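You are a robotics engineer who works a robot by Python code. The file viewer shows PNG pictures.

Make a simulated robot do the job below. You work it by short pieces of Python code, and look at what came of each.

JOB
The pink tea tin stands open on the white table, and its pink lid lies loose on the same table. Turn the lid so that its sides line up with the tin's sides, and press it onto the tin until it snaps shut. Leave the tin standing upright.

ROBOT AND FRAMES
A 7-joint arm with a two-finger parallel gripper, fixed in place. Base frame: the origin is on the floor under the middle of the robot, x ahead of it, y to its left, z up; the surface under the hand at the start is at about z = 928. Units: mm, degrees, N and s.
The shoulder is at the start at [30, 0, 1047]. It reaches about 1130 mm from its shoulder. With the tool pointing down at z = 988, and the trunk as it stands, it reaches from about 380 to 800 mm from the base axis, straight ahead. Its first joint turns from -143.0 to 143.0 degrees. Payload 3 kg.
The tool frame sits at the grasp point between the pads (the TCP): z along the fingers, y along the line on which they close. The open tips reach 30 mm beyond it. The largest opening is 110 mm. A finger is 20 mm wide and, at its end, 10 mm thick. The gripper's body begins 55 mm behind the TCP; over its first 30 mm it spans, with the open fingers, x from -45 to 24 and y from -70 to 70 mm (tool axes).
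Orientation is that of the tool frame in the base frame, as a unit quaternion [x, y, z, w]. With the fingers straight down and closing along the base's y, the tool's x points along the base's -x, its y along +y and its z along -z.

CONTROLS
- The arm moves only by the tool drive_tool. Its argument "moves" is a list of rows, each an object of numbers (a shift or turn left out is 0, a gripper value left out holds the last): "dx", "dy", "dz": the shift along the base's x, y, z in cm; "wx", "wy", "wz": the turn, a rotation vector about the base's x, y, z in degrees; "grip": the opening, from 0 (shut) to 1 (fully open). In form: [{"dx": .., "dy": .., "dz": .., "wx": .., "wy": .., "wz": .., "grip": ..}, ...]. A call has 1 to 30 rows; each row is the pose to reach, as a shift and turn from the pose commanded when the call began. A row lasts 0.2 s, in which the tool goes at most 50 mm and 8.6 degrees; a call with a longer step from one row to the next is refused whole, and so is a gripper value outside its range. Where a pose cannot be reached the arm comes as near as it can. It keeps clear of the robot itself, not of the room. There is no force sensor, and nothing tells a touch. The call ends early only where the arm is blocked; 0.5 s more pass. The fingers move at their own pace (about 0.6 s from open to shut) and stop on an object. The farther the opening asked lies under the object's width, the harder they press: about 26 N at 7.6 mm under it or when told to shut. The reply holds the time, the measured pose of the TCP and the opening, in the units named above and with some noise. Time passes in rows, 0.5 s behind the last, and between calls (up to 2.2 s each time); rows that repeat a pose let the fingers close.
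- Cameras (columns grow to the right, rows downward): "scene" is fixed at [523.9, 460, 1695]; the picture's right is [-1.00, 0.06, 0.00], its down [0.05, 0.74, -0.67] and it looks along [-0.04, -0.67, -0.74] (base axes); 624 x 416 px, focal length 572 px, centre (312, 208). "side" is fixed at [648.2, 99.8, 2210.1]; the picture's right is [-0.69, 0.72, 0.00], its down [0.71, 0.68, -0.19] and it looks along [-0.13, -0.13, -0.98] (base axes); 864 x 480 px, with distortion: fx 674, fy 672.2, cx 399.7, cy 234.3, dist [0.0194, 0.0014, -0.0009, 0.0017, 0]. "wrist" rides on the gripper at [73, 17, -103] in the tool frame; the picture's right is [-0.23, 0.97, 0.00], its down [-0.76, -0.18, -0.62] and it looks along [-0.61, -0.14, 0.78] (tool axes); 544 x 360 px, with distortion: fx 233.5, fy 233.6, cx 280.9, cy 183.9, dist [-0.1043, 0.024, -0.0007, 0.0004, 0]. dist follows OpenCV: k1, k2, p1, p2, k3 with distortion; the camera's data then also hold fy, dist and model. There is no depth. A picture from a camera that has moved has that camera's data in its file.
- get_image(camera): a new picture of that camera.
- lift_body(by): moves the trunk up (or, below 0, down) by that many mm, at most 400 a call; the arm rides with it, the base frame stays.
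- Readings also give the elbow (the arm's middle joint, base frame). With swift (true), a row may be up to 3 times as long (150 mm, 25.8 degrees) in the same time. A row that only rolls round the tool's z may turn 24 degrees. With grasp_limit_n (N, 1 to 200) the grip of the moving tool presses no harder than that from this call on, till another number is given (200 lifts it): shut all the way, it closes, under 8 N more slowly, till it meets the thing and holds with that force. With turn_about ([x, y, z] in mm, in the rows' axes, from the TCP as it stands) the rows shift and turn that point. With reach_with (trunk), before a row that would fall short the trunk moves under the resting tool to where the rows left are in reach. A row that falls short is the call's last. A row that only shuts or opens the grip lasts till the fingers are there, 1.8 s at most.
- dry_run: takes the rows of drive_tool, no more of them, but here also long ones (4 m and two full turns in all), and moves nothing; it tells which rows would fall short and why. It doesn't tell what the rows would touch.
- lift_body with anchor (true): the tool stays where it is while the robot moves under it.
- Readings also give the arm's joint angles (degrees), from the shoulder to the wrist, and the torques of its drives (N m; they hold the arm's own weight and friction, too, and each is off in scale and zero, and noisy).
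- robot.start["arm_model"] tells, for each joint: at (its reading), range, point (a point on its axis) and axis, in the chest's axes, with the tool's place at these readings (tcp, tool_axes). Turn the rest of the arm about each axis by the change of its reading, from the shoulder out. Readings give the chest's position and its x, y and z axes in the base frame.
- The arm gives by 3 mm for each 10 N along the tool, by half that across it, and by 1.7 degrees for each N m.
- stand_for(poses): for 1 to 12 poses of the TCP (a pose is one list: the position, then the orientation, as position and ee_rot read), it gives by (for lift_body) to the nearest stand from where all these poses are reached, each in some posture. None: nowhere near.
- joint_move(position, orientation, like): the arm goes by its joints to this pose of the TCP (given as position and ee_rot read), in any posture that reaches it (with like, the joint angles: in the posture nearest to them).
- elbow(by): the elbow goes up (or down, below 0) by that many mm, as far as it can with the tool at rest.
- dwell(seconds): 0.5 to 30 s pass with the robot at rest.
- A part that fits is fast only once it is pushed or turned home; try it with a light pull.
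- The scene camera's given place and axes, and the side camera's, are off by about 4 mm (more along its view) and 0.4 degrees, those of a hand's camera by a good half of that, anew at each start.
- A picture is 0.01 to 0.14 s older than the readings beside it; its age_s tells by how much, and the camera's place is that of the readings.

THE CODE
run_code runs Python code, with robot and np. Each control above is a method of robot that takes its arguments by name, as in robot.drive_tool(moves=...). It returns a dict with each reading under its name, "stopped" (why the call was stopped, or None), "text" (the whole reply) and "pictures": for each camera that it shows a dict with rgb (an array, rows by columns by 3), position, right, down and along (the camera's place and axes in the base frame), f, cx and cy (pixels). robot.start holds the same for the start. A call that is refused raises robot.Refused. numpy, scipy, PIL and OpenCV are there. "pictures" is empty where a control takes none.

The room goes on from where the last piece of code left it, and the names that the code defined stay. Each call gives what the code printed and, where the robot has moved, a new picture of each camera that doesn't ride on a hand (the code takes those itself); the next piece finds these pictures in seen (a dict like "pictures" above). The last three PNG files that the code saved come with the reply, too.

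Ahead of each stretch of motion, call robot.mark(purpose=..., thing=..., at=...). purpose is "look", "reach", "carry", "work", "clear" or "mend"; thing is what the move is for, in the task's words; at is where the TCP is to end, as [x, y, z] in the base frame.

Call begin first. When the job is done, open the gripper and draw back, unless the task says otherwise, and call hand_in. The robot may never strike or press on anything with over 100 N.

Request:
begin()

```text
The code runs in /workdir/runs/start0.
time_s: 0.0
position: [651.3, -78.6, 1212.4]
ee_rot: [0.0, 1.0, 0.0, -0.001]
opening: 109.9
joint angles: [8.3, 14.0, -0.8, 12.2, 1.2, 29.7, -7.2]
joint torques: [1.05, -20.42, 2.95, -6.05, 0.12, -0.53, 0.06]
elbow: [416.1, -49.6, 1510.0]
trunk travel left (down, up): [-425.0, 65.0]
chest position: [0.5, 0.2, 1130.4]
chest axes: [[1.0, -0.0002, -0.0007], [0.0002, 1.0, 0.0], [0.0007, 0.0, 1.0]]
at 0 s; pictures: scene, side
```

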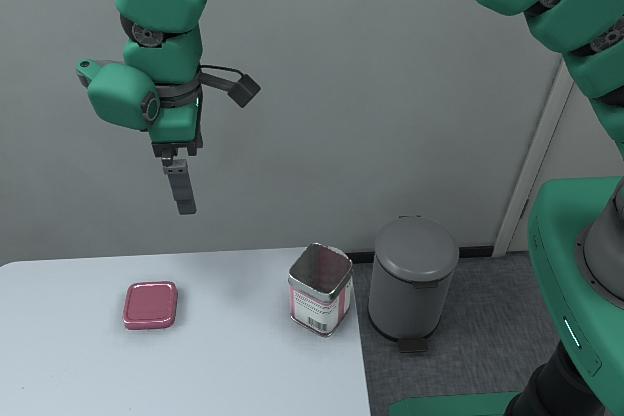

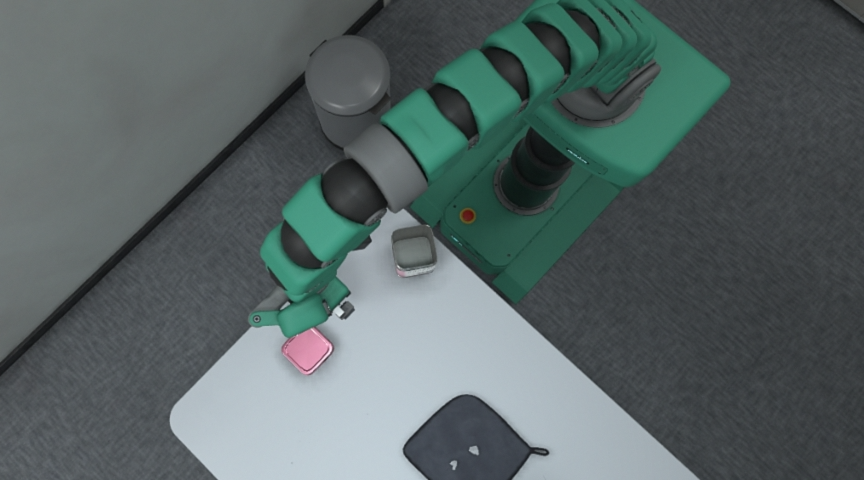

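```python
from PIL import Image
import cv2
print({k:v for k,v in robot.start.items() if k not in('pictures',)})
P={}
for c in ['scene','side','wrist']:
    r=robot.get_image(camera=c)
    P[c]=r['pictures'][c]
    print(c,{k:v for k,v in P[c].items() if k!='rgb'})
def crop(img,x0,y0,x1,y1,s,name):
    im=cv2.resize(np.ascontiguousarray(img[y0:y1,x0:x1]),None,fx=s,fy=s,interpolation=cv2.INTER_CUBIC)
    Image.fromarray(im).save(name)
crop(P['scene']['rgb'],270,230,370,350,8,'a.png')
crop(P['scene']['rgb'],105,265,195,345,10,'b.png')
crop(P['wrist']['rgb'],0,0,544,360,2,'c.png')
```

```text
{'stopped': None, 'text': 'time_s: 0.0\nposition: [651.3, -78.6, 1212.4]\nee_rot: [0.0, 1.0, 0.0, -0.001]\nopening: 109.9\njoint angles: [8.3, 14.0, -0.8, 12.2, 1.2, 29.7, -7.2]\njoint torques: [1.05, -20.42, 2.95, -6.05, 0.12, -0.53, 0.06]\nelbow: [416.1, -49.6, 1510.0]\ntrunk travel left (down, up): [-425.0, 65.0]\nchest position: [0.5, 0.2, 1130.4]\nchest axes: [[1.0, -0.0002, -0.0007], [0.0002, 1.0, 0.0], [0.0007, 0.0, 1.0]]', 'time_s': 0.0, 'position': [651.3, -78.6, 1212.4], 'ee_rot': [0.0, 1.0, 0.0, -0.001], 'opening': 109.9, 'joint angles': [8.3, 14.0, -0.8, 12.2, 1.2, 29.7, -7.2], 'joint torques': [1.05, -20.42, 2.95, -6.05, 0.12, -0.53, 0.06], 'elbow': [416.1, -49.6, 1510.0], 'trunk travel left (down, up)': [-425.0, 65.0], 'chest position': [0.5, 0.2, 1130.4], 'chest axes': [[1.0, -0.0002, -0.0007], [0.0002, 1.0, 0.0], [0.0007, 0.0, 1.0]], 'arm_model': {'at': [8.26, 14.03, -0.81, 12.19, 1.2, 29.72, -7.19], 'range': [[-141.0, 141.0], [-24.0, 37.0], [-36.0, 36.0], [-17.0, 37.0], [-164.0, 164.0], [-39.0, 39.0], [-172.0, 172.0]], 'point': [[29.3, 0.0, -83.5], [79.9, -7.4, 134.9], [175.5, -20.2, 241.7], [417.1, -47.8, 380.1], [488.5, -56.8, 379.1], [648.1, -76.9, 279.2], [648.1, -76.9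, 219.2]], 'axis': [[0.0007, 0.0, -1.0], [0.4311, 2.9689, 0.0003], [1.4696, -0.2133, -1.3397], [0.5001, 3.9677, -0.0831], [0.992, -0.1253, -0.0142], [0.376, 2.9763, 0.0004], [0.0003, 0.0001, -1.0]], 'slides': [False, False, False, False, False, False, False], 'tcp': [648.2, -76.9, 84.2], 'tool_axes': [[-1.0, 0.0002, -0.0003], [0.0002, 1.0, 0.0001], [0.0003, 0.0001, -1.0]]}}
scene {'position': array([ 523.9,  460. , 1695. ]), 'right': array([-0.998 ,  0.0637,  0.    ]), 'down': array([ 0.0472,  0.7391, -0.6719]), 'along': array([-0.0428, -0.6706, -0.7406]), 'f': 571.5, 'cx': 312.0, 'cy': 208.0, 'age_s': 0.042}
side {'position': array([ 648.2,   99.8, 2210.1]), 'right': array([-0.6893,  0.7245,  0.    ]), 'down': array([ 0.7119,  0.6773, -0.1856]), 'along': array([-0.1345, -0.1279, -0.9826]), 'f': 674.0, 'cx': 399.7, 'cy': 234.3, 'fy': 672.2, 'dist': array([ 0.0194,  0.0014, -0.0009,  0.0017,  0.    ]), 'model': 'radial', 'age_s': 0.044}
wrist {'position': array([ 578.1,  -60.7, 1314.4]), 'right': array([2.267e-01, 9.739e-01, 5.000e-04]), 'down': array([ 0.762 , -0.1777,  0.6228]), 'along': array([ 0.6067, -0.1409, -0.7824]), 'f': 233.5, 'cx': 280.9, 'cy': 183.9, 'fy': 233.6, 'dist': array([-0.1043,  0.024 , -0.0007,  0.0004,  0.    ]), 'model': 'radial', 'age_s': 0.028}
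at 0 s; pictures: a.png, b.png, c.png
```

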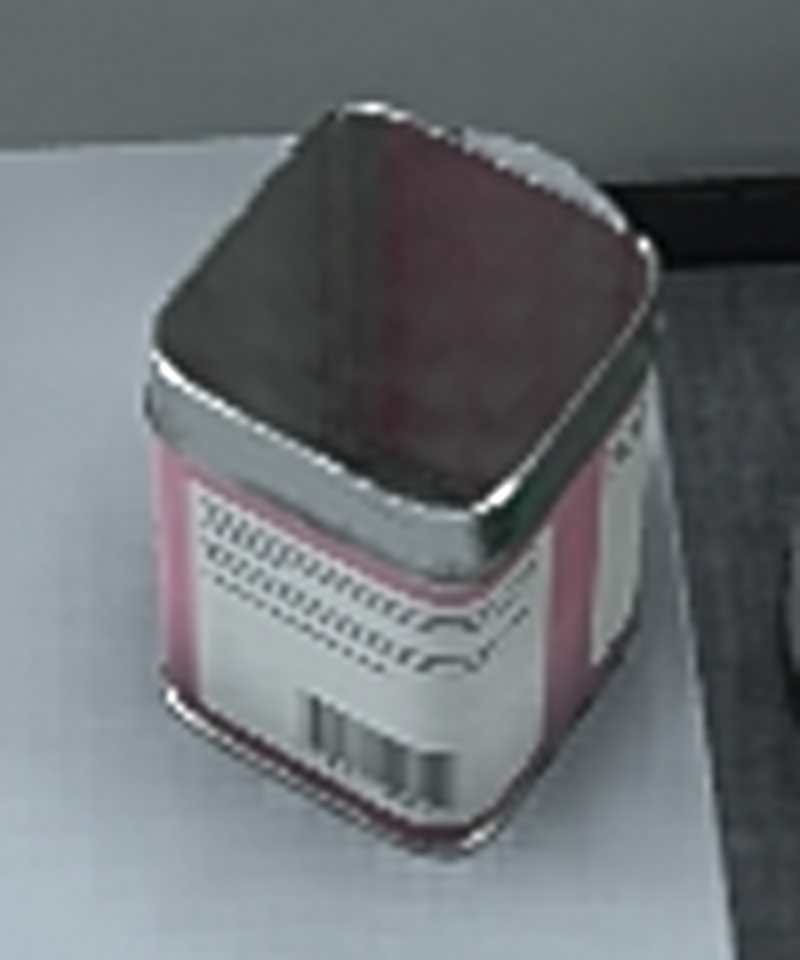

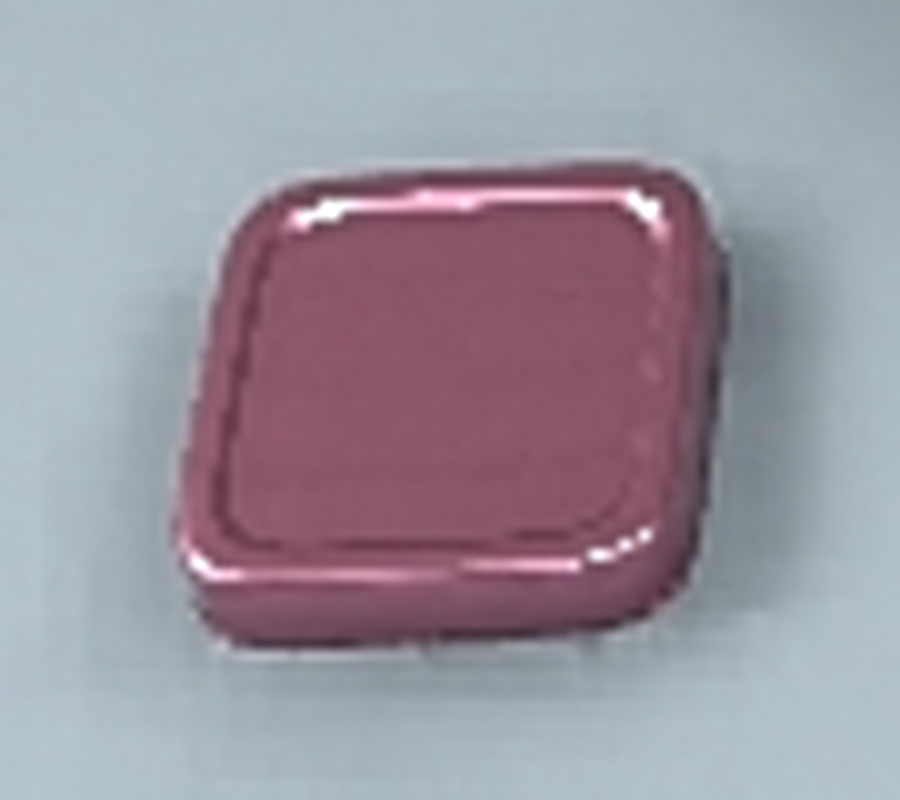

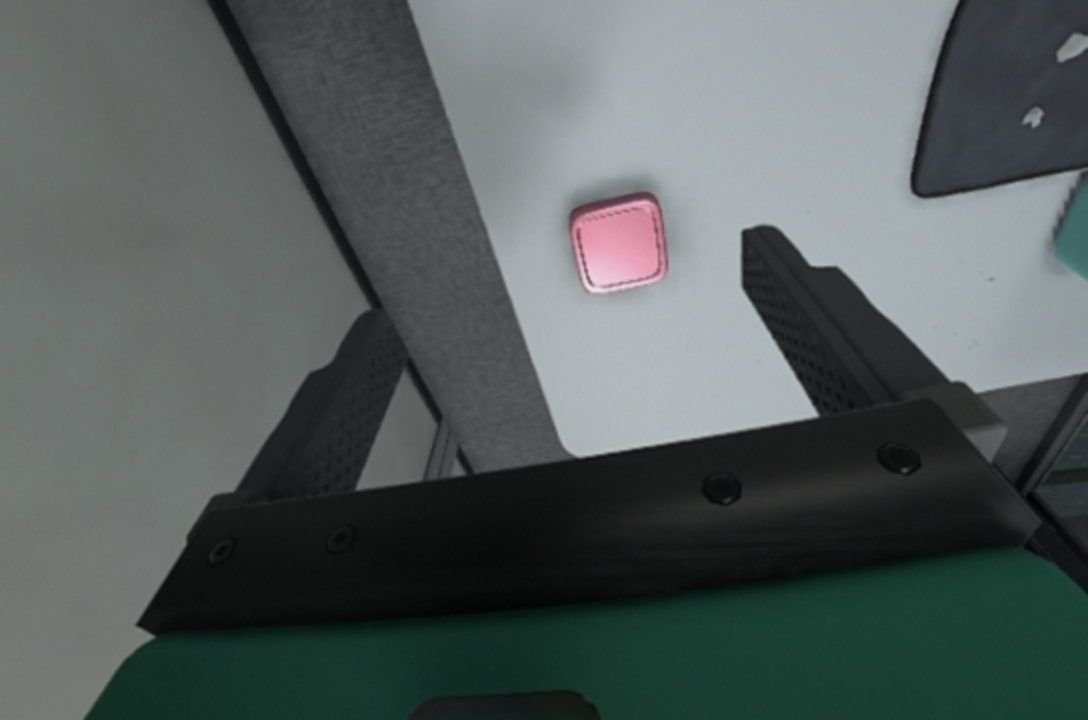

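```python
def grab(c,n=8):
    L=[robot.get_image(camera=c)['pictures'][c] for _ in range(n)]
    p=dict(L[0]); p['rgb']=np.mean([l['rgb'].astype(float) for l in L],0)
    for k in ['position','right','down','along']:
        p[k]=np.mean([l[k] for l in L],0)
    return p
def KD(p):
    K=np.array([[p['f'],0,p['cx']],[0,p.get('fy',p['f']),p['cy']],[0,0,1.]])
    return K,np.array(p.get('dist',np.zeros(5)),float)
def Rc(p):
    R=np.array([p['right'],p['down'],p['along']],float)
    U,S,V=np.linalg.svd(R); return U@V
def proj(p,X):
    X=np.atleast_2d(X).astype(float); K,D=KD(p)
    c=(X-p['position'])@Rc(p).T
    x=c[:,0]/c[:,2]; y=c[:,1]/c[:,2]; r2=x*x+y*y
    k=1+D[0]*r2+D[1]*r2**2+D[4]*r2**3
    xd=x*k+2*D[2]*x*y+D[3]*(r2+2*x*x); yd=y*k+D[2]*(r2+2*y*y)+2*D[3]*x*y
    return np.c_[K[0,0]*xd+K[0,2],K[1,1]*yd+K[1,2]]
def ray(p,uv):
    K,D=KD(p); uv=np.atleast_2d(uv).astype(float)
    n=cv2.undistortPointsIter(uv.reshape(-1,1,2),K,D,None,None,(3,100,1e-9)).reshape(-1,2)
    d=np.c_[n,np.ones(len(n))]@Rc(p); return d/np.linalg.norm(d,axis=1)[:,None]
def onz(p,uv,z):
    d=ray(p,uv); t=(z-p['position'][2])/d[:,2]; return p['position']+d*t[:,None]
def u8(a): return np.clip(a,0,255).astype(np.uint8)
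A={c:grab(c,12) for c in ['scene','side','wrist']}
crop(u8(A['side']['rgb']),375,210,455,290,11,'a.png')
crop(u8(A['side']['rgb']),270,310,350,390,11,'b.png')
crop(u8(A['wrist']['rgb']),270,80,350,160,11,'c.png')
print(onz(A['scene'],[[150,302.5]],945),onz(A['side'],[[307.5,350.5]],945),onz(A['wrist'],[[309.5,123]],945))
for z in [1000,1020,1040]:
    print(z,onz(A['scene'],[[320.5,268.5]],z),onz(A['side'],[[413.5,247]],z))
```

```text
[[742.18807314 -38.77454733 945.        ]] [[751.58104489 -37.31245337 945.        ]] [[747.7377633  -50.51489272 945.        ]]
1000 [[ 478.82425891  -46.3324831  1000.        ]] [[ 482.3597959   -23.26720903 1000.        ]]
1020 [[ 480.12140253  -31.76176416 1020.        ]] [[ 485.10072977  -21.23320839 1020.        ]]
1040 [[ 481.41854616  -17.19104522 1040.        ]] [[ 487.84166365  -19.19920774 1040.        ]]
at 0 s; pictures: a.png, b.png, c.png
```

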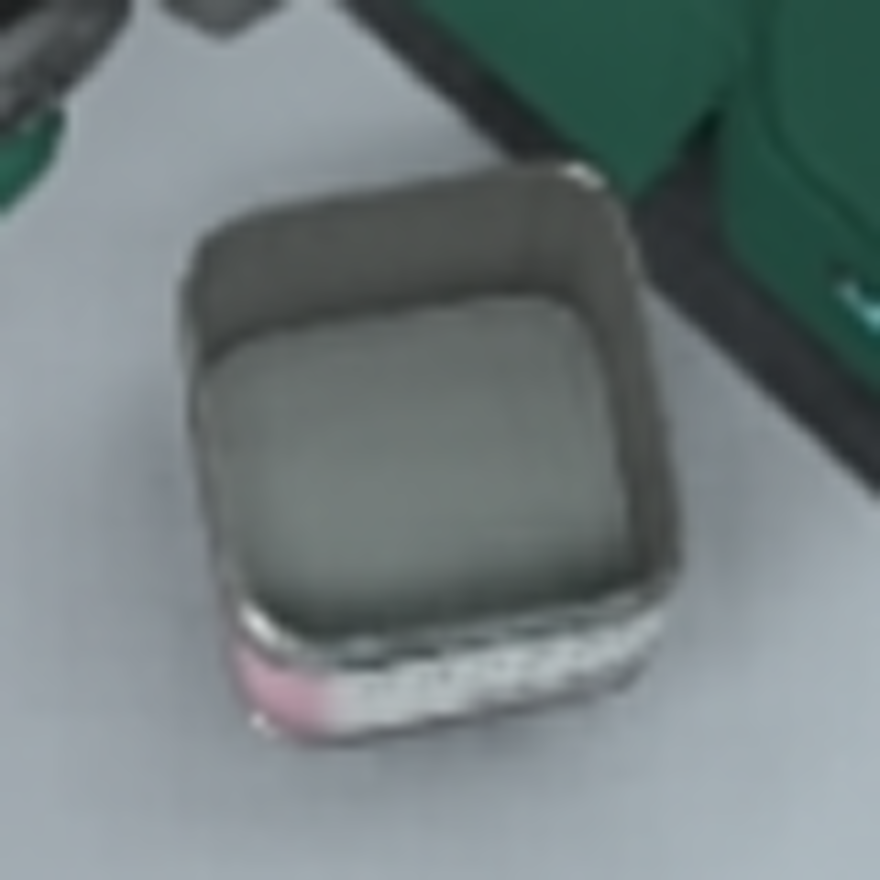

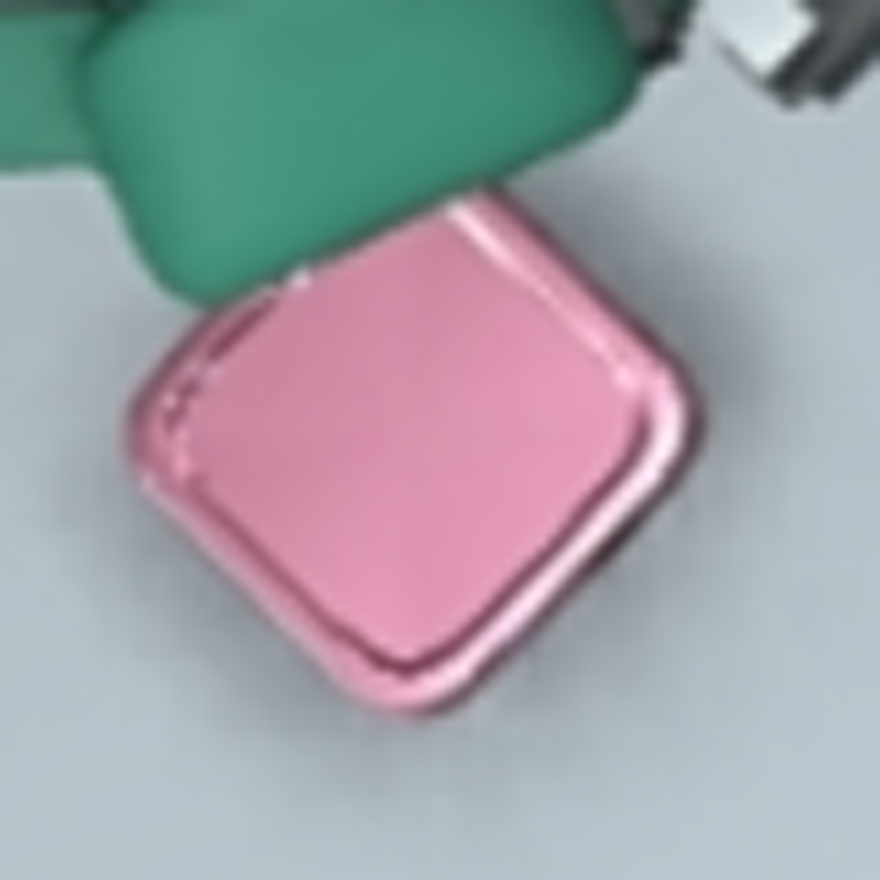

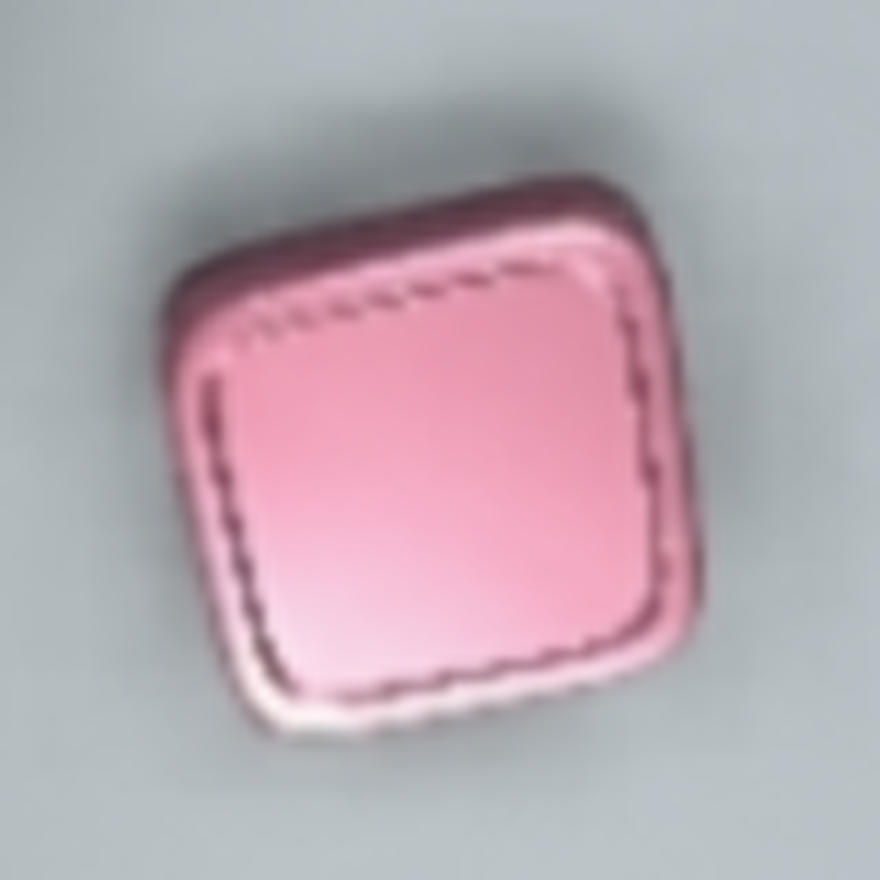

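```python
from scipy.optimize import least_squares
from scipy.ndimage import map_coordinates, gaussian_filter
from scipy.spatial import ConvexHull
from scipy.spatial.transform import Rotation as Rot
def rsq(a,b,r,n=10,m=12):
    pts=[]
    cs=[(a-r,b-r),(-(a-r),b-r),(-(a-r),-(b-r)),(a-r,-(b-r))]
    for i,c in enumerate(cs):
        t=np.radians(np.linspace(90*i,90*i+90,n))
        arc=np.c_[c[0]+r*np.cos(t),c[1]+r*np.sin(t)]
        pts+=list(arc)
        c2=cs[(i+1)%4]; nx=np.array([c2[0]+r*np.cos(t[-1]),c2[1]+r*np.sin(t[-1])])
        for s in np.linspace(0,1,m+2)[1:-1]: pts.append(arc[-1]*(1-s)+nx*s)
    return np.array(pts)
def ring(cx,cy,z,yaw,a,r,b=None):
    q=rsq(a,a if b is None else b,r); c,s=np.cos(np.radians(yaw)),np.sin(np.radians(yaw))
    return np.c_[cx+c*q[:,0]-s*q[:,1],cy+s*q[:,0]+c*q[:,1],np.full(len(q),z)]
def sdist(poly,pts):
    a=poly; b=np.roll(poly,-1,0); ab=b-a; L=(ab**2).sum(1)+1e-12
    ap=pts[:,None]-a[None]; t=np.clip((ap*ab).sum(2)/L,0,1)
    d=ap-t[...,None]*ab; D=np.linalg.norm(d,axis=2); j=D.argmin(1); i=np.arange(len(pts))
    cr=ab[j,0]*ap[i,j,1]-ab[j,1]*ap[i,j,0]
    area=np.sum(a[:,0]*b[:,1]-a[:,1]*b[:,0])
    return -np.sign(cr)*np.sign(area)*D[i,j]
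def hull(uv): return uv[ConvexHull(uv).vertices]
def z2p(pts,x0,y0,s): return (np.array(pts,float)+0.5)/s-0.5+[x0,y0]
def pinkcontour(p,box,th=None,s=6):
    x0,y0,x1,y1=box; im=p['rgb'][y0:y1,x0:x1].astype(np.float32)
    f=(im[...,0]-im[...,1])/(im[...,0]+im[...,1]+20)
    f=cv2.resize(f,None,fx=s,fy=s,interpolation=cv2.INTER_CUBIC)
    if th is None: th=0.5*(np.percentile(f,5)+np.percentile(f[f>0.05],60))
    m=(f>th).astype(np.uint8)
    cs,_=cv2.findContours(m,cv2.RETR_EXTERNAL,cv2.CHAIN_APPROX_NONE)
    c=max(cs,key=cv2.contourArea)[:,0,:]
    return z2p(c[::s],x0,y0,s)
def overlay(p,box,s,curves,name,pts=None,gam=1):
    x0,y0,x1,y1=box
    im=cv2.resize(u8(255*(p['rgb'][y0:y1,x0:x1]/255.)**gam),None,fx=s,fy=s,interpolation=cv2.INTER_CUBIC)
    cols=[(255,255,0),(0,255,255),(0,255,0),(255,0,0),(0,0,255)]
    for i,c in enumerate(curves):
        q=((c-[x0,y0]+0.5)*s-0.5)
        cv2.polylines(im,[np.round(q*16).astype(np.int32)],True,cols[i%5],1,cv2.LINE_AA,4)
    if pts is not None:
        for q in (pts-[x0,y0]+0.5)*s-0.5: cv2.circle(im,(int(round(q[0])),int(round(q[1]))),2,(255,0,0),-1)
    if name: Image.fromarray(im).save(name)
    return im
boxes={'scene':(110,270,190,340),'side':(272,315,345,385),'wrist':(275,85,345,155)}
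LC={c:pinkcontour(A[c],boxes[c]) for c in boxes}
k=LC['side']; LC['side']=k[~((k[:,1]<340)&(k[:,0]<317))]
def lidhull(p,cx,cy,z0,yaw,a,r,h,b=None):
    bb=a if b is None else b
    X=np.r_[ring(cx,cy,z0,yaw,a,r,bb),ring(cx,cy,z0+h-1.5,yaw,a,r,bb),ring(cx,cy,z0+h,yaw,a-1.5,r-1.5,bb-1.5)]
    return hull(proj(p,X))
ims=[]
for c in boxes:
    f=lambda v: np.r_[sdist(lidhull(A[c],v[0],v[1],928,v[2],v[3],v[4],v[5]),LC[c]),(v[5]-17)*0.05]
    s=least_squares(f,[747,-42,0,39,12,17],loss='soft_l1',f_scale=0.3); v=s.x
    print(c,v.round(2),np.std(s.fun))
    ims.append(overlay(A[c],boxes[c],7,[lidhull(A[c],v[0],v[1],928,*v[2:])],None,LC[c]))
Image.fromarray(np.hstack(ims)).save('a.png')
# tin
rimS=z2p([(160,320),(200,262),(245,205),(290,150),(330,112),(370,105),(420,122),(500,162),(570,200),(630,235),(655,270),(635,315),(590,375),(545,440),(500,495),(460,512),(400,497),(330,462),(250,420),(190,385),(156,352)],270,230,8)
botS=z2p([(165,705),(200,735),(280,782),(360,828),(410,853),(450,860),(485,842),(540,772),(590,702),(635,640)],270,230,8)
rimD=z2p([(182,300),(195,245),(240,213),(330,197),(430,180),(530,163),(580,163),(620,195),(640,270),(662,400),(683,530),(675,575),(630,598),(520,620),(420,638),(330,652),(280,645),(240,605),(215,500),(195,390)],375,210,11)
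f=lambda v: np.r_[sdist(proj(A['scene'],ring(v[0],v[1],v[2],v[3],v[4],v[5])),rimS),sdist(proj(A['scene'],ring(v[0],v[1],928,v[3],v[4]+1.5,v[5]+1.5)),botS)]
s=least_squares(f,[481,-20,1030,-35,37,12]); v=s.x; print('tin scene',v.round(2),np.std(s.fun)); tS=v.copy()
overlay(A['scene'],(270,230,370,350),8,[proj(A['scene'],ring(*v)),proj(A['scene'],ring(v[0],v[1],928,v[3],v[4]+1.5,v[5]+1.5))],'b.png')
f=lambda u: sdist(proj(A['side'],ring(u[0],u[1],v[2],u[2],u[3],u[4],u[5])),rimD)
s=least_squares(f,[481,-20,-35,37,12,37]); print('tin side',s.x.round(2),np.std(s.fun))
```

```text
scene [ 7.4393e+02 -4.0330e+01  7.0000e-02  3.6860e+01  1.4030e+01  1.8900e+01] 0.3416535582322489
side [751.32 -41.45  43.62  65.17  -0.   -49.91] 2.0284831637667864
wrist [ 7.5129e+02 -5.0280e+01  4.7000e-01  3.9550e+01  1.7670e+01  6.5600e+00] 0.7448515580645884
tin scene [ 481.71  -17.91 1041.82  -36.53   35.47   12.2 ] 0.2251118515627526
tin side [486.87 -19.23 -36.5   36.57  12.57  36.41] 0.1746516628776926
at 0 s; pictures: a.png, b.png
```

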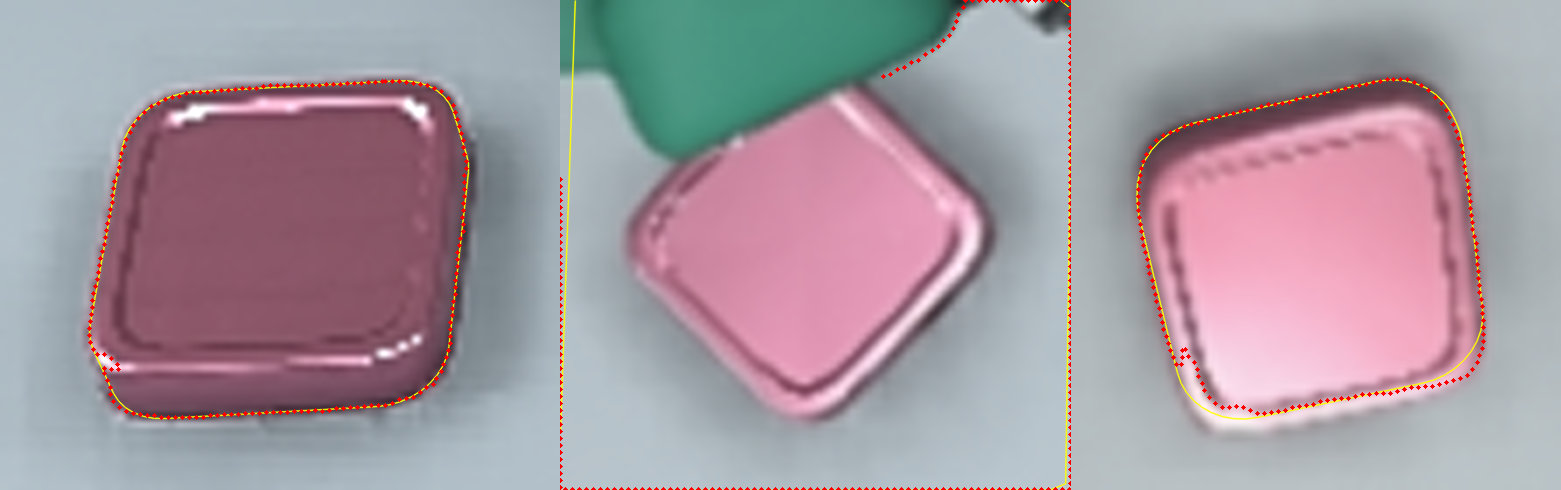

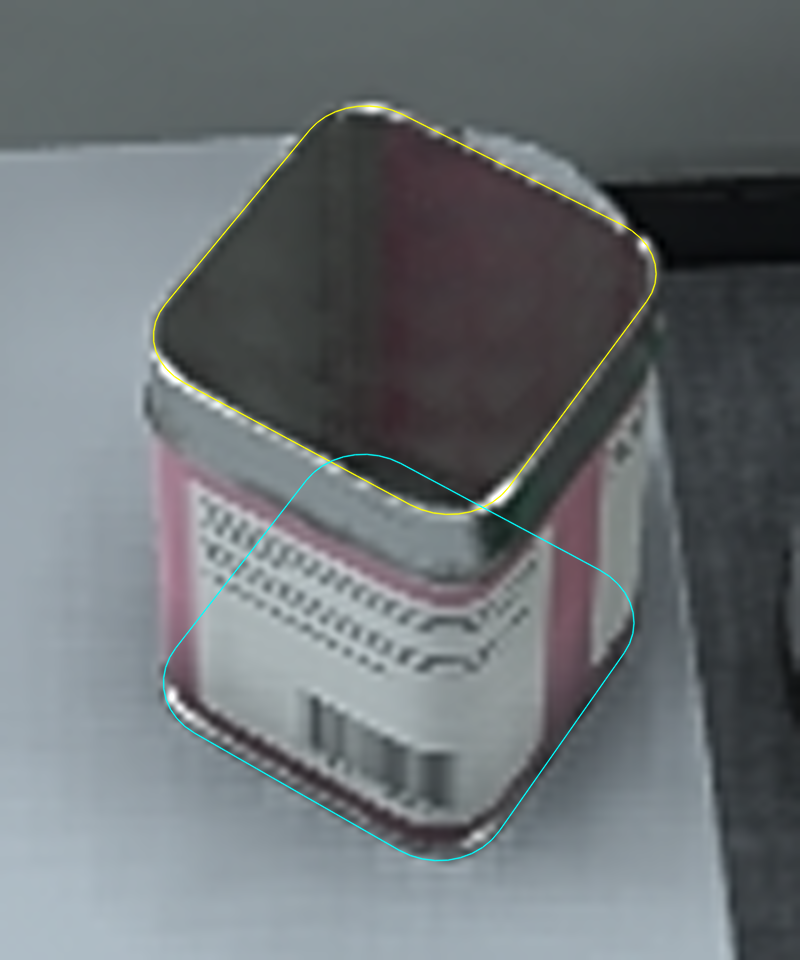

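```python
cmd=np.array([651.3,-78.6,1212.4]); cyaw=0.0
def row(p,yaw,g=None):
    d=(np.array(p,float)-cmd)/10
    r=dict(dx=float(d[0]),dy=float(d[1]),dz=float(d[2]),wz=float(yaw-cyaw))
    if g is not None: r['grip']=float(g)
    return r
r=robot.dry_run(moves=[row([749,-46,1030],0),row([749,-46,960],0),row([730,-44,1100],-5),row([484,-19,1130],-36.5),row([484,-19,1045],-36.5),row([484,-19,1200],-36.5)])
print(r['text'])
print(robot.stand_for(poses=[[749,-46,960,0,1,0,0],[484,-19,1045]+list((Rot.from_euler('z',-36.5,degrees=True)*Rot.from_quat([0,1,0,0])).as_quat())])['text'])
```

```text
every row is in reach
by: 0.0
at 0 s; pictures: scene, side
```

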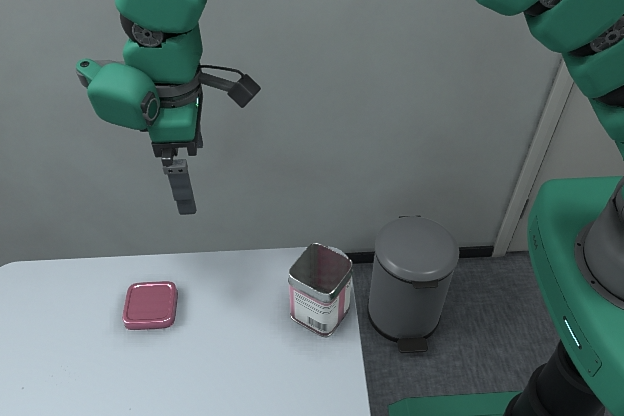

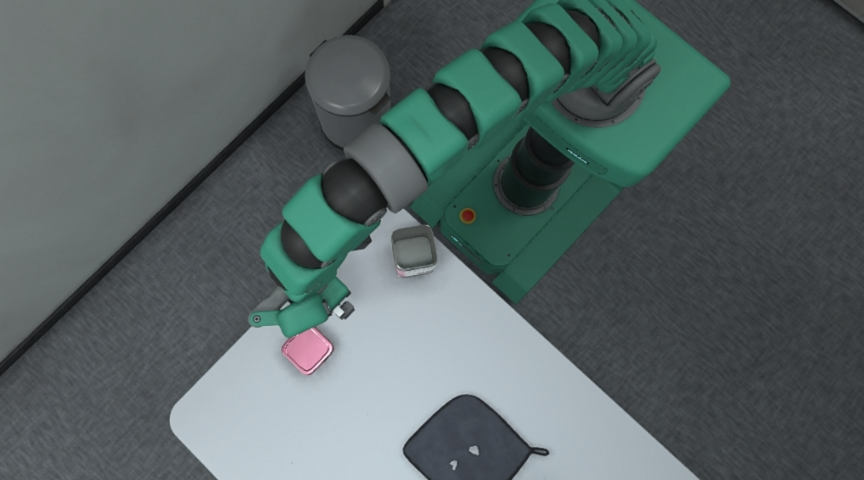

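```python
def show(r):
    print({k:r[k] for k in ['stopped','time_s','position','ee_rot','opening','joint angles','joint torques','chest position'] if k in r})
def ss(t): return t*t*(3-2*t)
def drive(poses,**kw):
    global cmd,cyaw
    rows=[row(p[:3],p[3],p[4] if len(p)>4 else None) for p in poses]
    r=robot.drive_tool(moves=rows,**kw)
    cmd=np.array(poses[-1][:3],float); cyaw=float(poses[-1][3]); show(r); return r
def bez(C,t):
    C=[np.array(c,float) for c in C]
    while len(C)>1: C=[a*(1-t)+b*t for a,b in zip(C[:-1],C[1:])]
    return C[0]
def readings(n=10):
    L=[robot.get_image(camera='wrist') for _ in range(n)]
    return L
robot.mark(purpose='reach',thing='pink lid',at=[749,-46,961])
C=[[*cmd,0],[735,-51,1130,0],[749,-46,1025,0]]
r=drive([list(bez(C,ss(t))) for t in np.linspace(0,1,9)[1:]])
B={c:grab(c,10) for c in ['scene','side','wrist']}
print({k:v for k,v in B['wrist'].items() if k!='rgb'})
crop(u8(B['wrist']['rgb']),0,0,544,360,2,'c.png')
```

```text
{'stopped': None, 'time_s': 2.8, 'position': [746.0, -45.0, 1027.0], 'ee_rot': [0.0, 1.0, 0.0, -0.001], 'opening': 109.9, 'joint angles': [6.3, 22.7, -1.9, 7.8, 1.5, 26.9, -2.9], 'joint torques': [1.66, -23.41, 3.6, -6.57, 0.13, -0.64, 0.04], 'chest position': [0.5, 0.2, 1130.4]}
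{'position': array([ 674.7,  -27.7, 1128.5]), 'right': array([ 0.229 ,  0.9734, -0.0012]), 'down': array([ 0.7617, -0.1785,  0.6229]), 'along': array([ 0.6061, -0.1436, -0.7823]), 'f': 233.5, 'cx': 280.9, 'cy': 183.9, 'fy': 233.6, 'dist': array([-0.1043,  0.024 , -0.0007,  0.0004,  0.    ]), 'model': 'radial', 'age_s': 0.048}
at 3 s; pictures: scene, side, c.png
```

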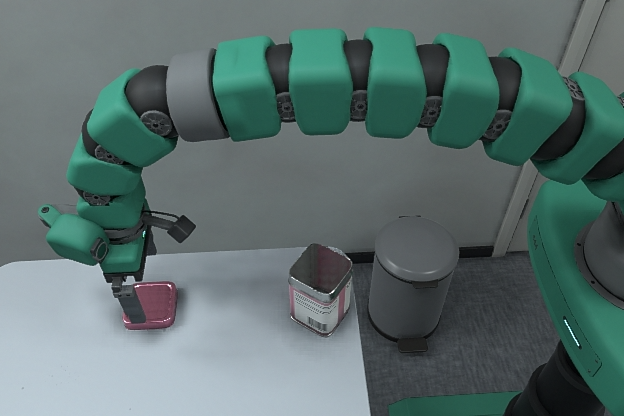

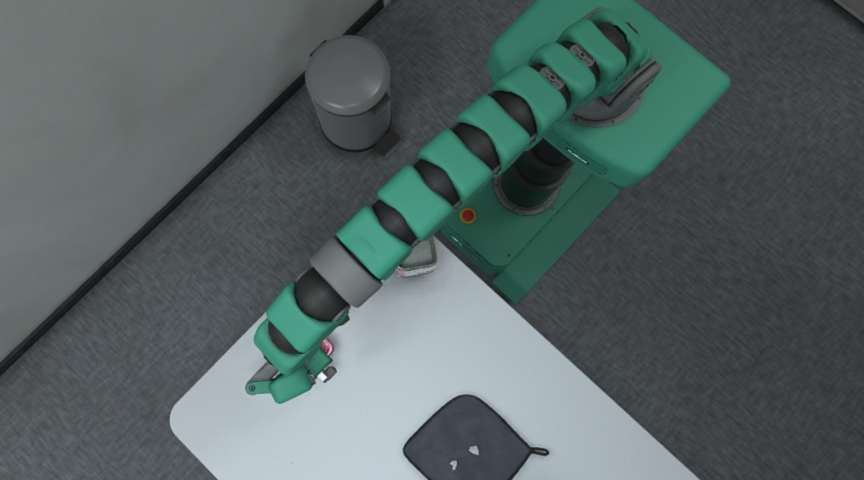

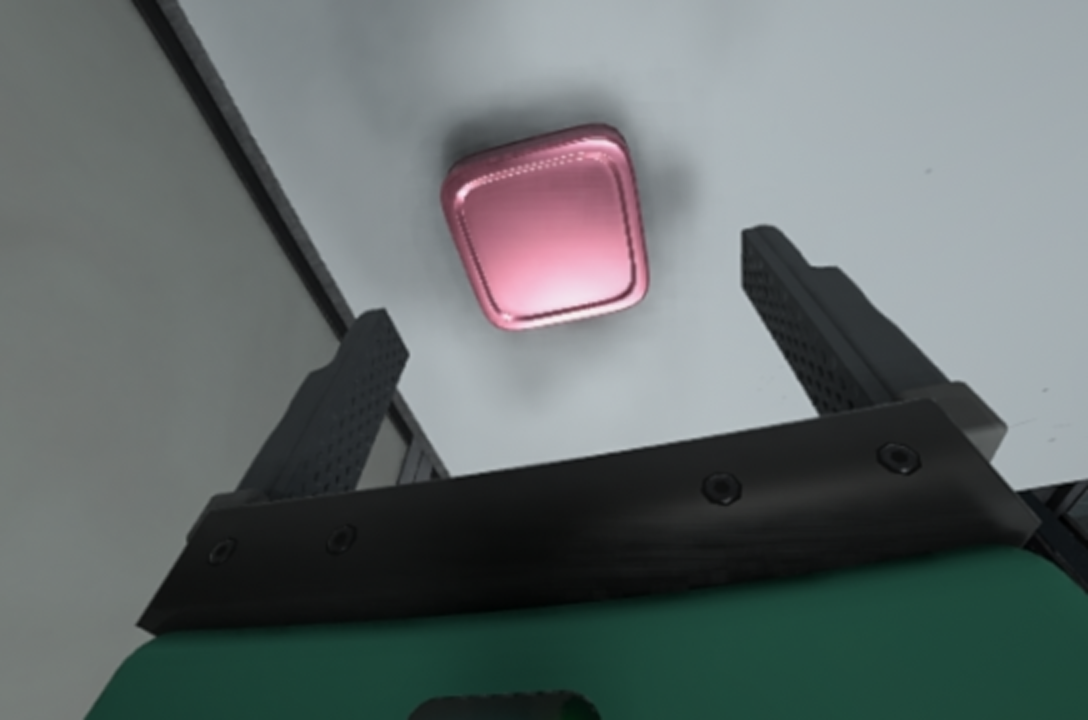

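```python
for i in range(3):
    r=robot.get_image(camera='wrist'); print(r['text'].replace('\n',' | ')[:200], r['pictures']['wrist']['position'])
def refine_edges(p,poly,chan,n=120,w=2.5,sign=0,sig=0.5):
    # subpixel strongest gradient along normals of a closed polygon
    P_=np.r_[poly,poly[:1]]; L=np.r_[0,np.cumsum(np.linalg.norm(np.diff(P_,axis=0),axis=1))]
    t=np.linspace(0,L[-1],n,endpoint=False)
    f=lambda t: np.c_[np.interp(t%L[-1],L,P_[:,0]),np.interp(t%L[-1],L,P_[:,1])]
    q=f(t); tg=f(t+1)-f(t-1); tg/=np.linalg.norm(tg,axis=1)[:,None]; nr=np.c_[tg[:,1],-tg[:,0]]
    if ((q-q.mean(0))*nr).sum()<0: nr=-nr
    s=np.arange(-w,w+.01,0.1); im=gaussian_filter(chan,sig)
    XY=q[:,None]+s[None,:,None]*nr[:,None]
    V=map_coordinates(im,[XY[...,1],XY[...,0]],order=3,mode='nearest'); G=np.gradient(V,0.1,axis=1)
    G=np.abs(G) if sign==0 else G*sign
    j=G.argmax(1); ok=(j>0)&(j<len(s)-1)
    return (q+s[j][:,None]*nr)[ok],G.max(1)[ok]
def pk(p):
    im=p['rgb']; return (im[...,0]-im[...,1])/(im[...,0]+im[...,1]+20)
cB=pinkcontour(B['wrist'],(205,50,340,180),th=0.0)
cA=pinkcontour(A['wrist'],boxes['wrist'],th=0.0)
print(pk(B['wrist'])[100,[210,215,218,220,222,224,226,230]].round(3))
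for nm,p,cc in [('A',A['wrist'],cA),('B',B['wrist'],cB)]:
    f=lambda v: np.r_[sdist(lidhull(p,v[0],v[1],928,v[2],v[3],v[4],v[5]),cc),(v[5]-18)*0.3]
    s=least_squares(f,[747,-45,0,37,13,18],loss='soft_l1',f_scale=0.3); v=s.x; print(nm,v.round(2),np.std(s.fun))
overlay(B['wrist'],(205,50,340,180),7,[lidhull(p,v[0],v[1],928,*v[2:])],'a.png',cB)
f=lambda v: np.r_[sdist(lidhull(A['wrist'],*v),cA),sdist(lidhull(B['wrist'],*v),cB)]
s=least_squares(f,[747,-45,928,0,37,13,18],loss='soft_l1',f_scale=0.3); print(s.x.round(2),np.std(s.fun))
crop(u8(B['wrist']['rgb']),205,50,340,180,7,'b.png')
```

```text
taken [ 674.7  -27.7 1128.5]
taken [ 674.7  -27.7 1128.5]
taken [ 674.7  -27.7 1128.5]
[-0.024 -0.026 -0.014  0.081  0.21   0.23   0.239  0.175]
A [ 7.5021e+02 -5.1030e+01  1.2000e-01  4.0760e+01  1.8370e+01  1.8990e+01] 0.22522351068504398
B [ 7.5011e+02 -5.0720e+01 -1.0000e-01  3.8980e+01  1.5500e+01  2.3160e+01] 0.454209602601196
[ 7.5274e+02 -5.1490e+01  9.2072e+02 -6.0000e-02  4.0380e+01  1.6190e+01
  2.4050e+01] 0.4688613519724258
at 3 s; pictures: a.png, b.png
```

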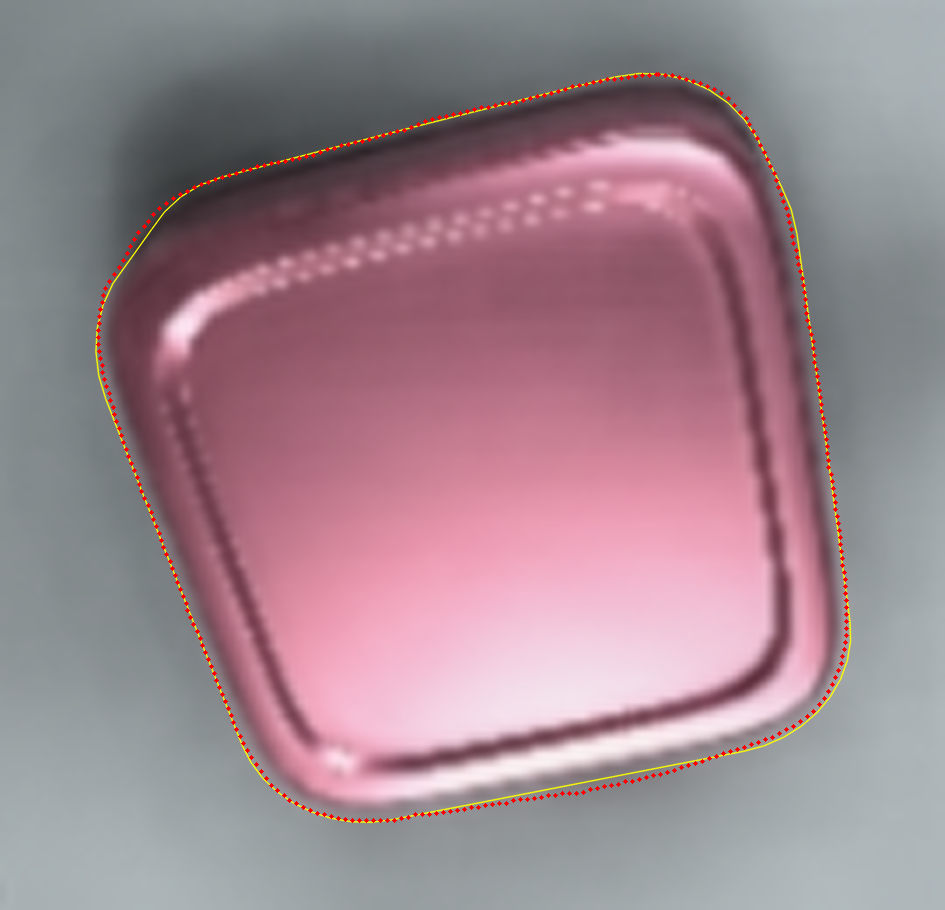

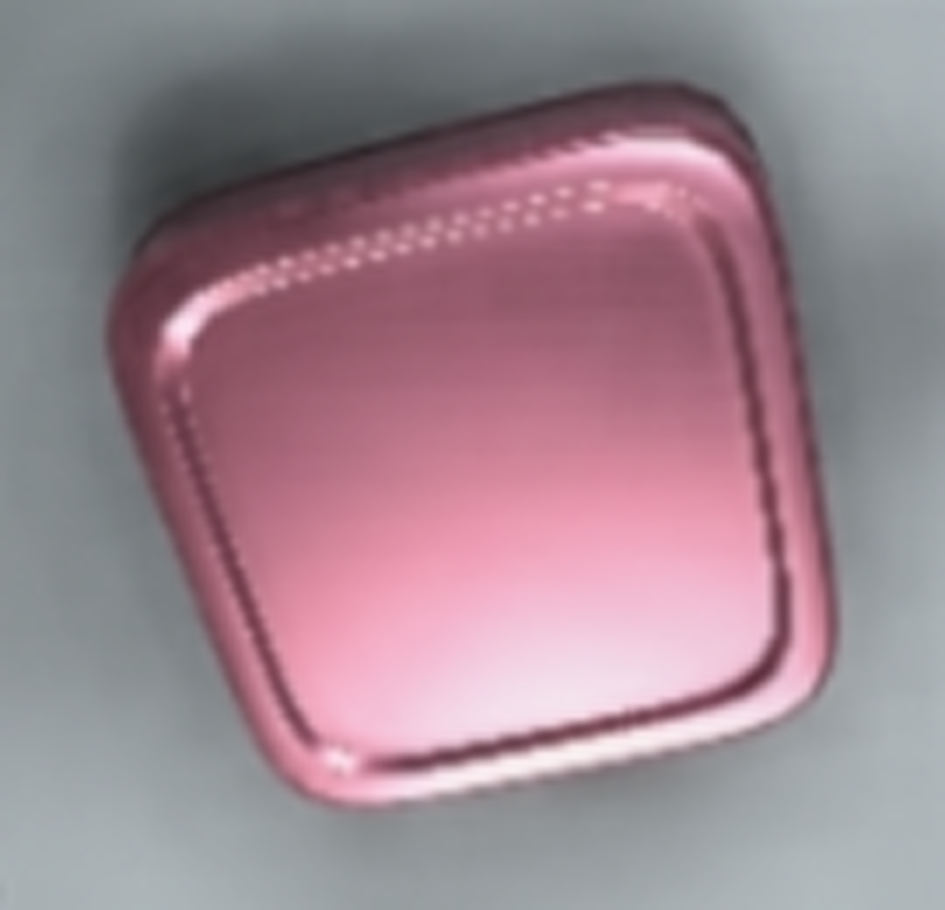

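```python
def lum(p): return p['rgb']@np.array([.299,.587,.114])
W=B['wrist']; T=np.array([747.7,-44.7,1025.5])
for sy in (-55,55):
    print(proj(W,[T+[-10,sy,-30],T+[10,sy,-30],T+[-10,sy,0]]).round(1))
i1=overlay(W,(160,140,220,200),12,[proj(W,[T+[-10,-55,-30],T+[10,-55,-30],T+[10,-55,0],T+[-10,-55,0]])],None,gam=0.6)
i2=overlay(W,(355,100,415,160),12,[proj(W,[T+[-10,55,-30],T+[10,55,-30],T+[10,55,0],T+[-10,55,0]])],None,gam=0.6)
Image.fromarray(np.hstack([i1,i2])).save('a.png')
eB=z2p([(108,320),(120,385),(160,490),(200,590),(240,690),(275,765),(320,798),(370,806),(460,794),(560,775),(660,754),(760,730),(815,700),(838,640),(830,540),(818,420),(803,300),(785,210),(755,130),(715,92),(660,80),(560,98),(440,127),(320,158),(220,186),(160,215),(122,268)],205,50,7)
gB=z2p([(178,410),(215,515),(255,620),(295,720),(400,765),(520,745),(620,724),(720,700),(770,672),(783,620),(770,500),(752,380),(730,270)],205,50,7)
eA=z2p([(163,335),(185,470),(215,600),(240,690),(290,738),(400,725),(520,698),(640,670),(695,630),(703,570),(690,430),(670,290),(645,215),(580,177),(480,190),(360,218),(240,247),(180,282)],270,80,11)
gA=z2p([(212,410),(230,500),(255,600),(280,675),(380,690),(480,670),(580,650),(645,620),(657,560),(650,470),(635,350)],270,80,11)
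for nm,p,cc in [('A',A['wrist'],eA),('B',W,eB)]:
    f=lambda v: np.r_[sdist(lidhull(p,v[0],v[1],928,v[2],v[3],v[4],v[5]),cc),(v[5]-18)*0.3]
    s=least_squares(f,[747,-45,0,37,13,18],loss='soft_l1',f_scale=0.3); v=s.x; print(nm,v.round(2),np.std(s.fun))
f=lambda v: np.r_[sdist(lidhull(A['wrist'],*v[:7]),eA),sdist(lidhull(W,*v[:7]),eB),
   sdist(proj(A['wrist'],ring(v[0],v[1],v[2]+v[6]-1,v[3],v[7],v[8])),gA),sdist(proj(W,ring(v[0],v[1],v[2]+v[6]-1,v[3],v[7],v[8])),gB)]
s=least_squares(f,[747,-45,928,0,37,13,18,31,8],loss='soft_l1',f_scale=0.3); v=s.x;print(s.x.round(2),np.std(s.fun))
overlay(W,(205,50,340,180),7,[lidhull(W,*v[:7]),proj(W,ring(v[0],v[1],v[2]+v[6]-1,v[3],v[7],v[8]))],'b.png')
```

```text
[[197.3 150.7]
 [209.5 174.4]
 [182.4 178. ]]
[[367.  114.3]
 [367.5 143.1]
 [384.6 137.7]]
A [ 7.4963e+02 -5.0240e+01  5.0000e-01  3.8140e+01  1.3470e+01  1.9080e+01] 0.20000272073654096
B [ 7.5071e+02 -5.0510e+01 -2.8000e-01  3.8650e+01  1.3340e+01  1.8540e+01] 0.391186101381461
[ 7.4967e+02 -5.0410e+01  9.2764e+02 -3.2000e-01  3.7710e+01  1.2310e+01
  2.2200e+01  3.1690e+01  1.0860e+01] 0.46492860999123503
at 3 s; pictures: a.png, b.png
```

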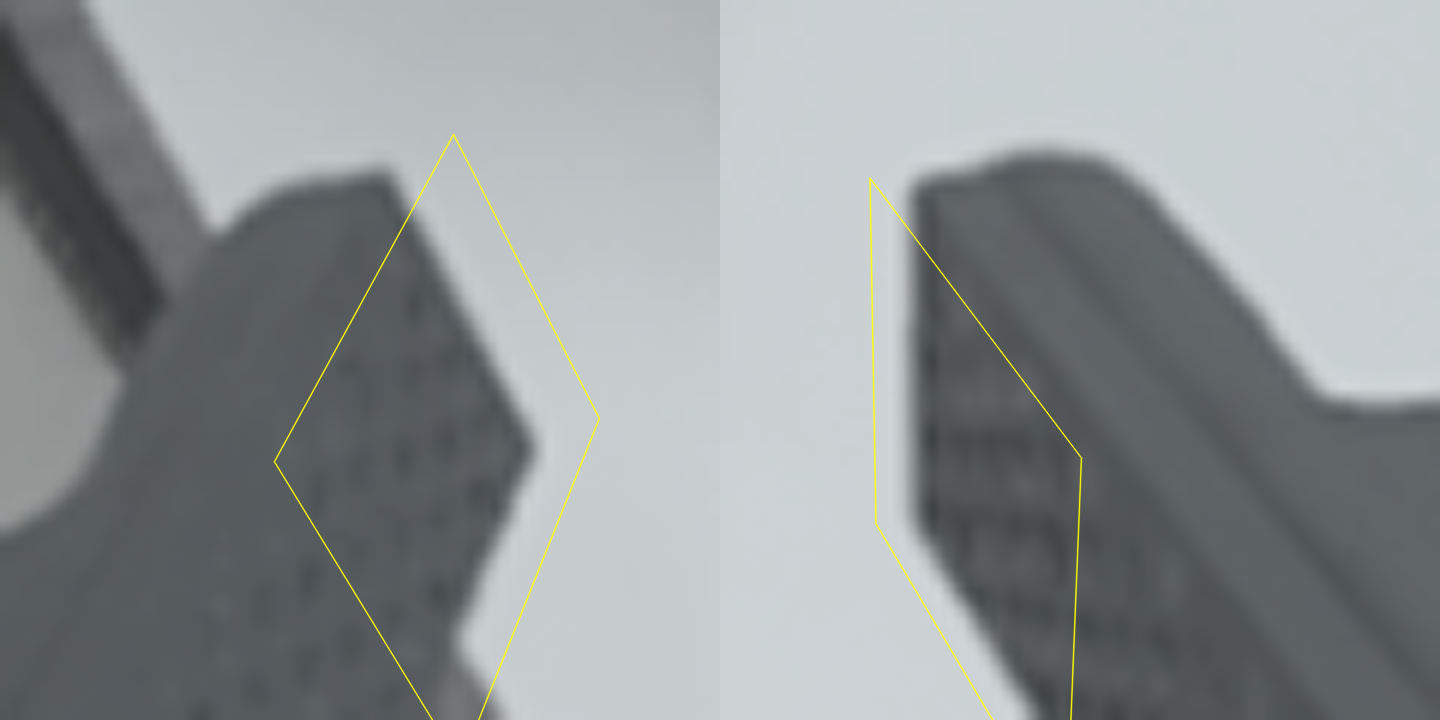

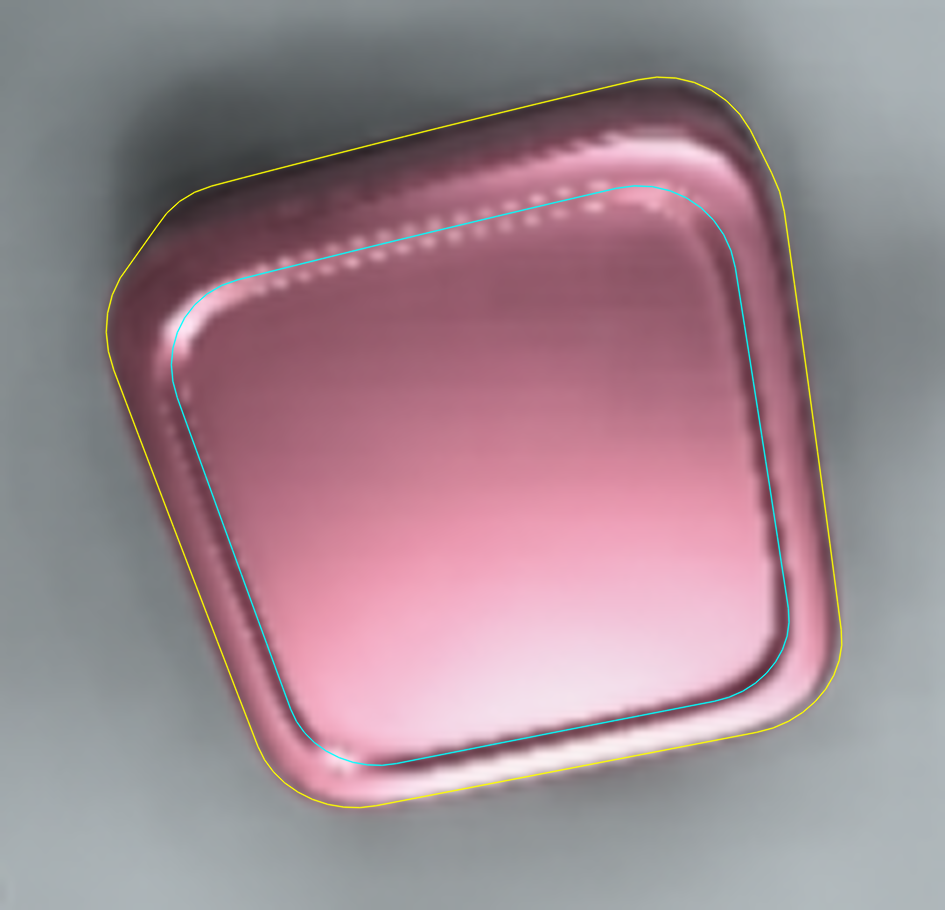

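```python
robot.mark(purpose='reach',thing='pink lid',at=[750.5,-51.5,962])
C=[[*cmd,0,1.0],[750.5,-51.5,1000,0,0.93],[750.5,-51.5,962,0,0.86]]
ps=[list(bez(C,ss(t))) for t in np.linspace(0,1,7)[1:]]
ps+=[[750.5,-51.5,962,0,0.86],[750.5,-51.5,962,0,0.0]]
r=drive(ps)
G={c:grab(c,10) for c in ['scene','wrist']}; rG=r
print(G['wrist']['position'])
crop(u8(G['wrist']['rgb']),150,50,420,290,4,'c.png')
crop(u8(G['scene']['rgb']),100,255,200,355,9,'b.png')
```

```text
{'stopped': None, 'time_s': 5.3, 'position': [747.6, -48.4, 962.7], 'ee_rot': [0.001, 1.0, 0.0, -0.001], 'opening': 80.9, 'joint angles': [6.5, 24.3, -1.8, 8.3, 1.1, 24.6, -3.3], 'joint torques': [0.95, -23.19, 3.96, -5.58, 0.3, -0.48, 0.05], 'chest position': [0.6, 0.2, 1130.4]}
[ 676.2  -33.2 1065.1]
at 5 s; pictures: scene, side, c.png, b.png
```

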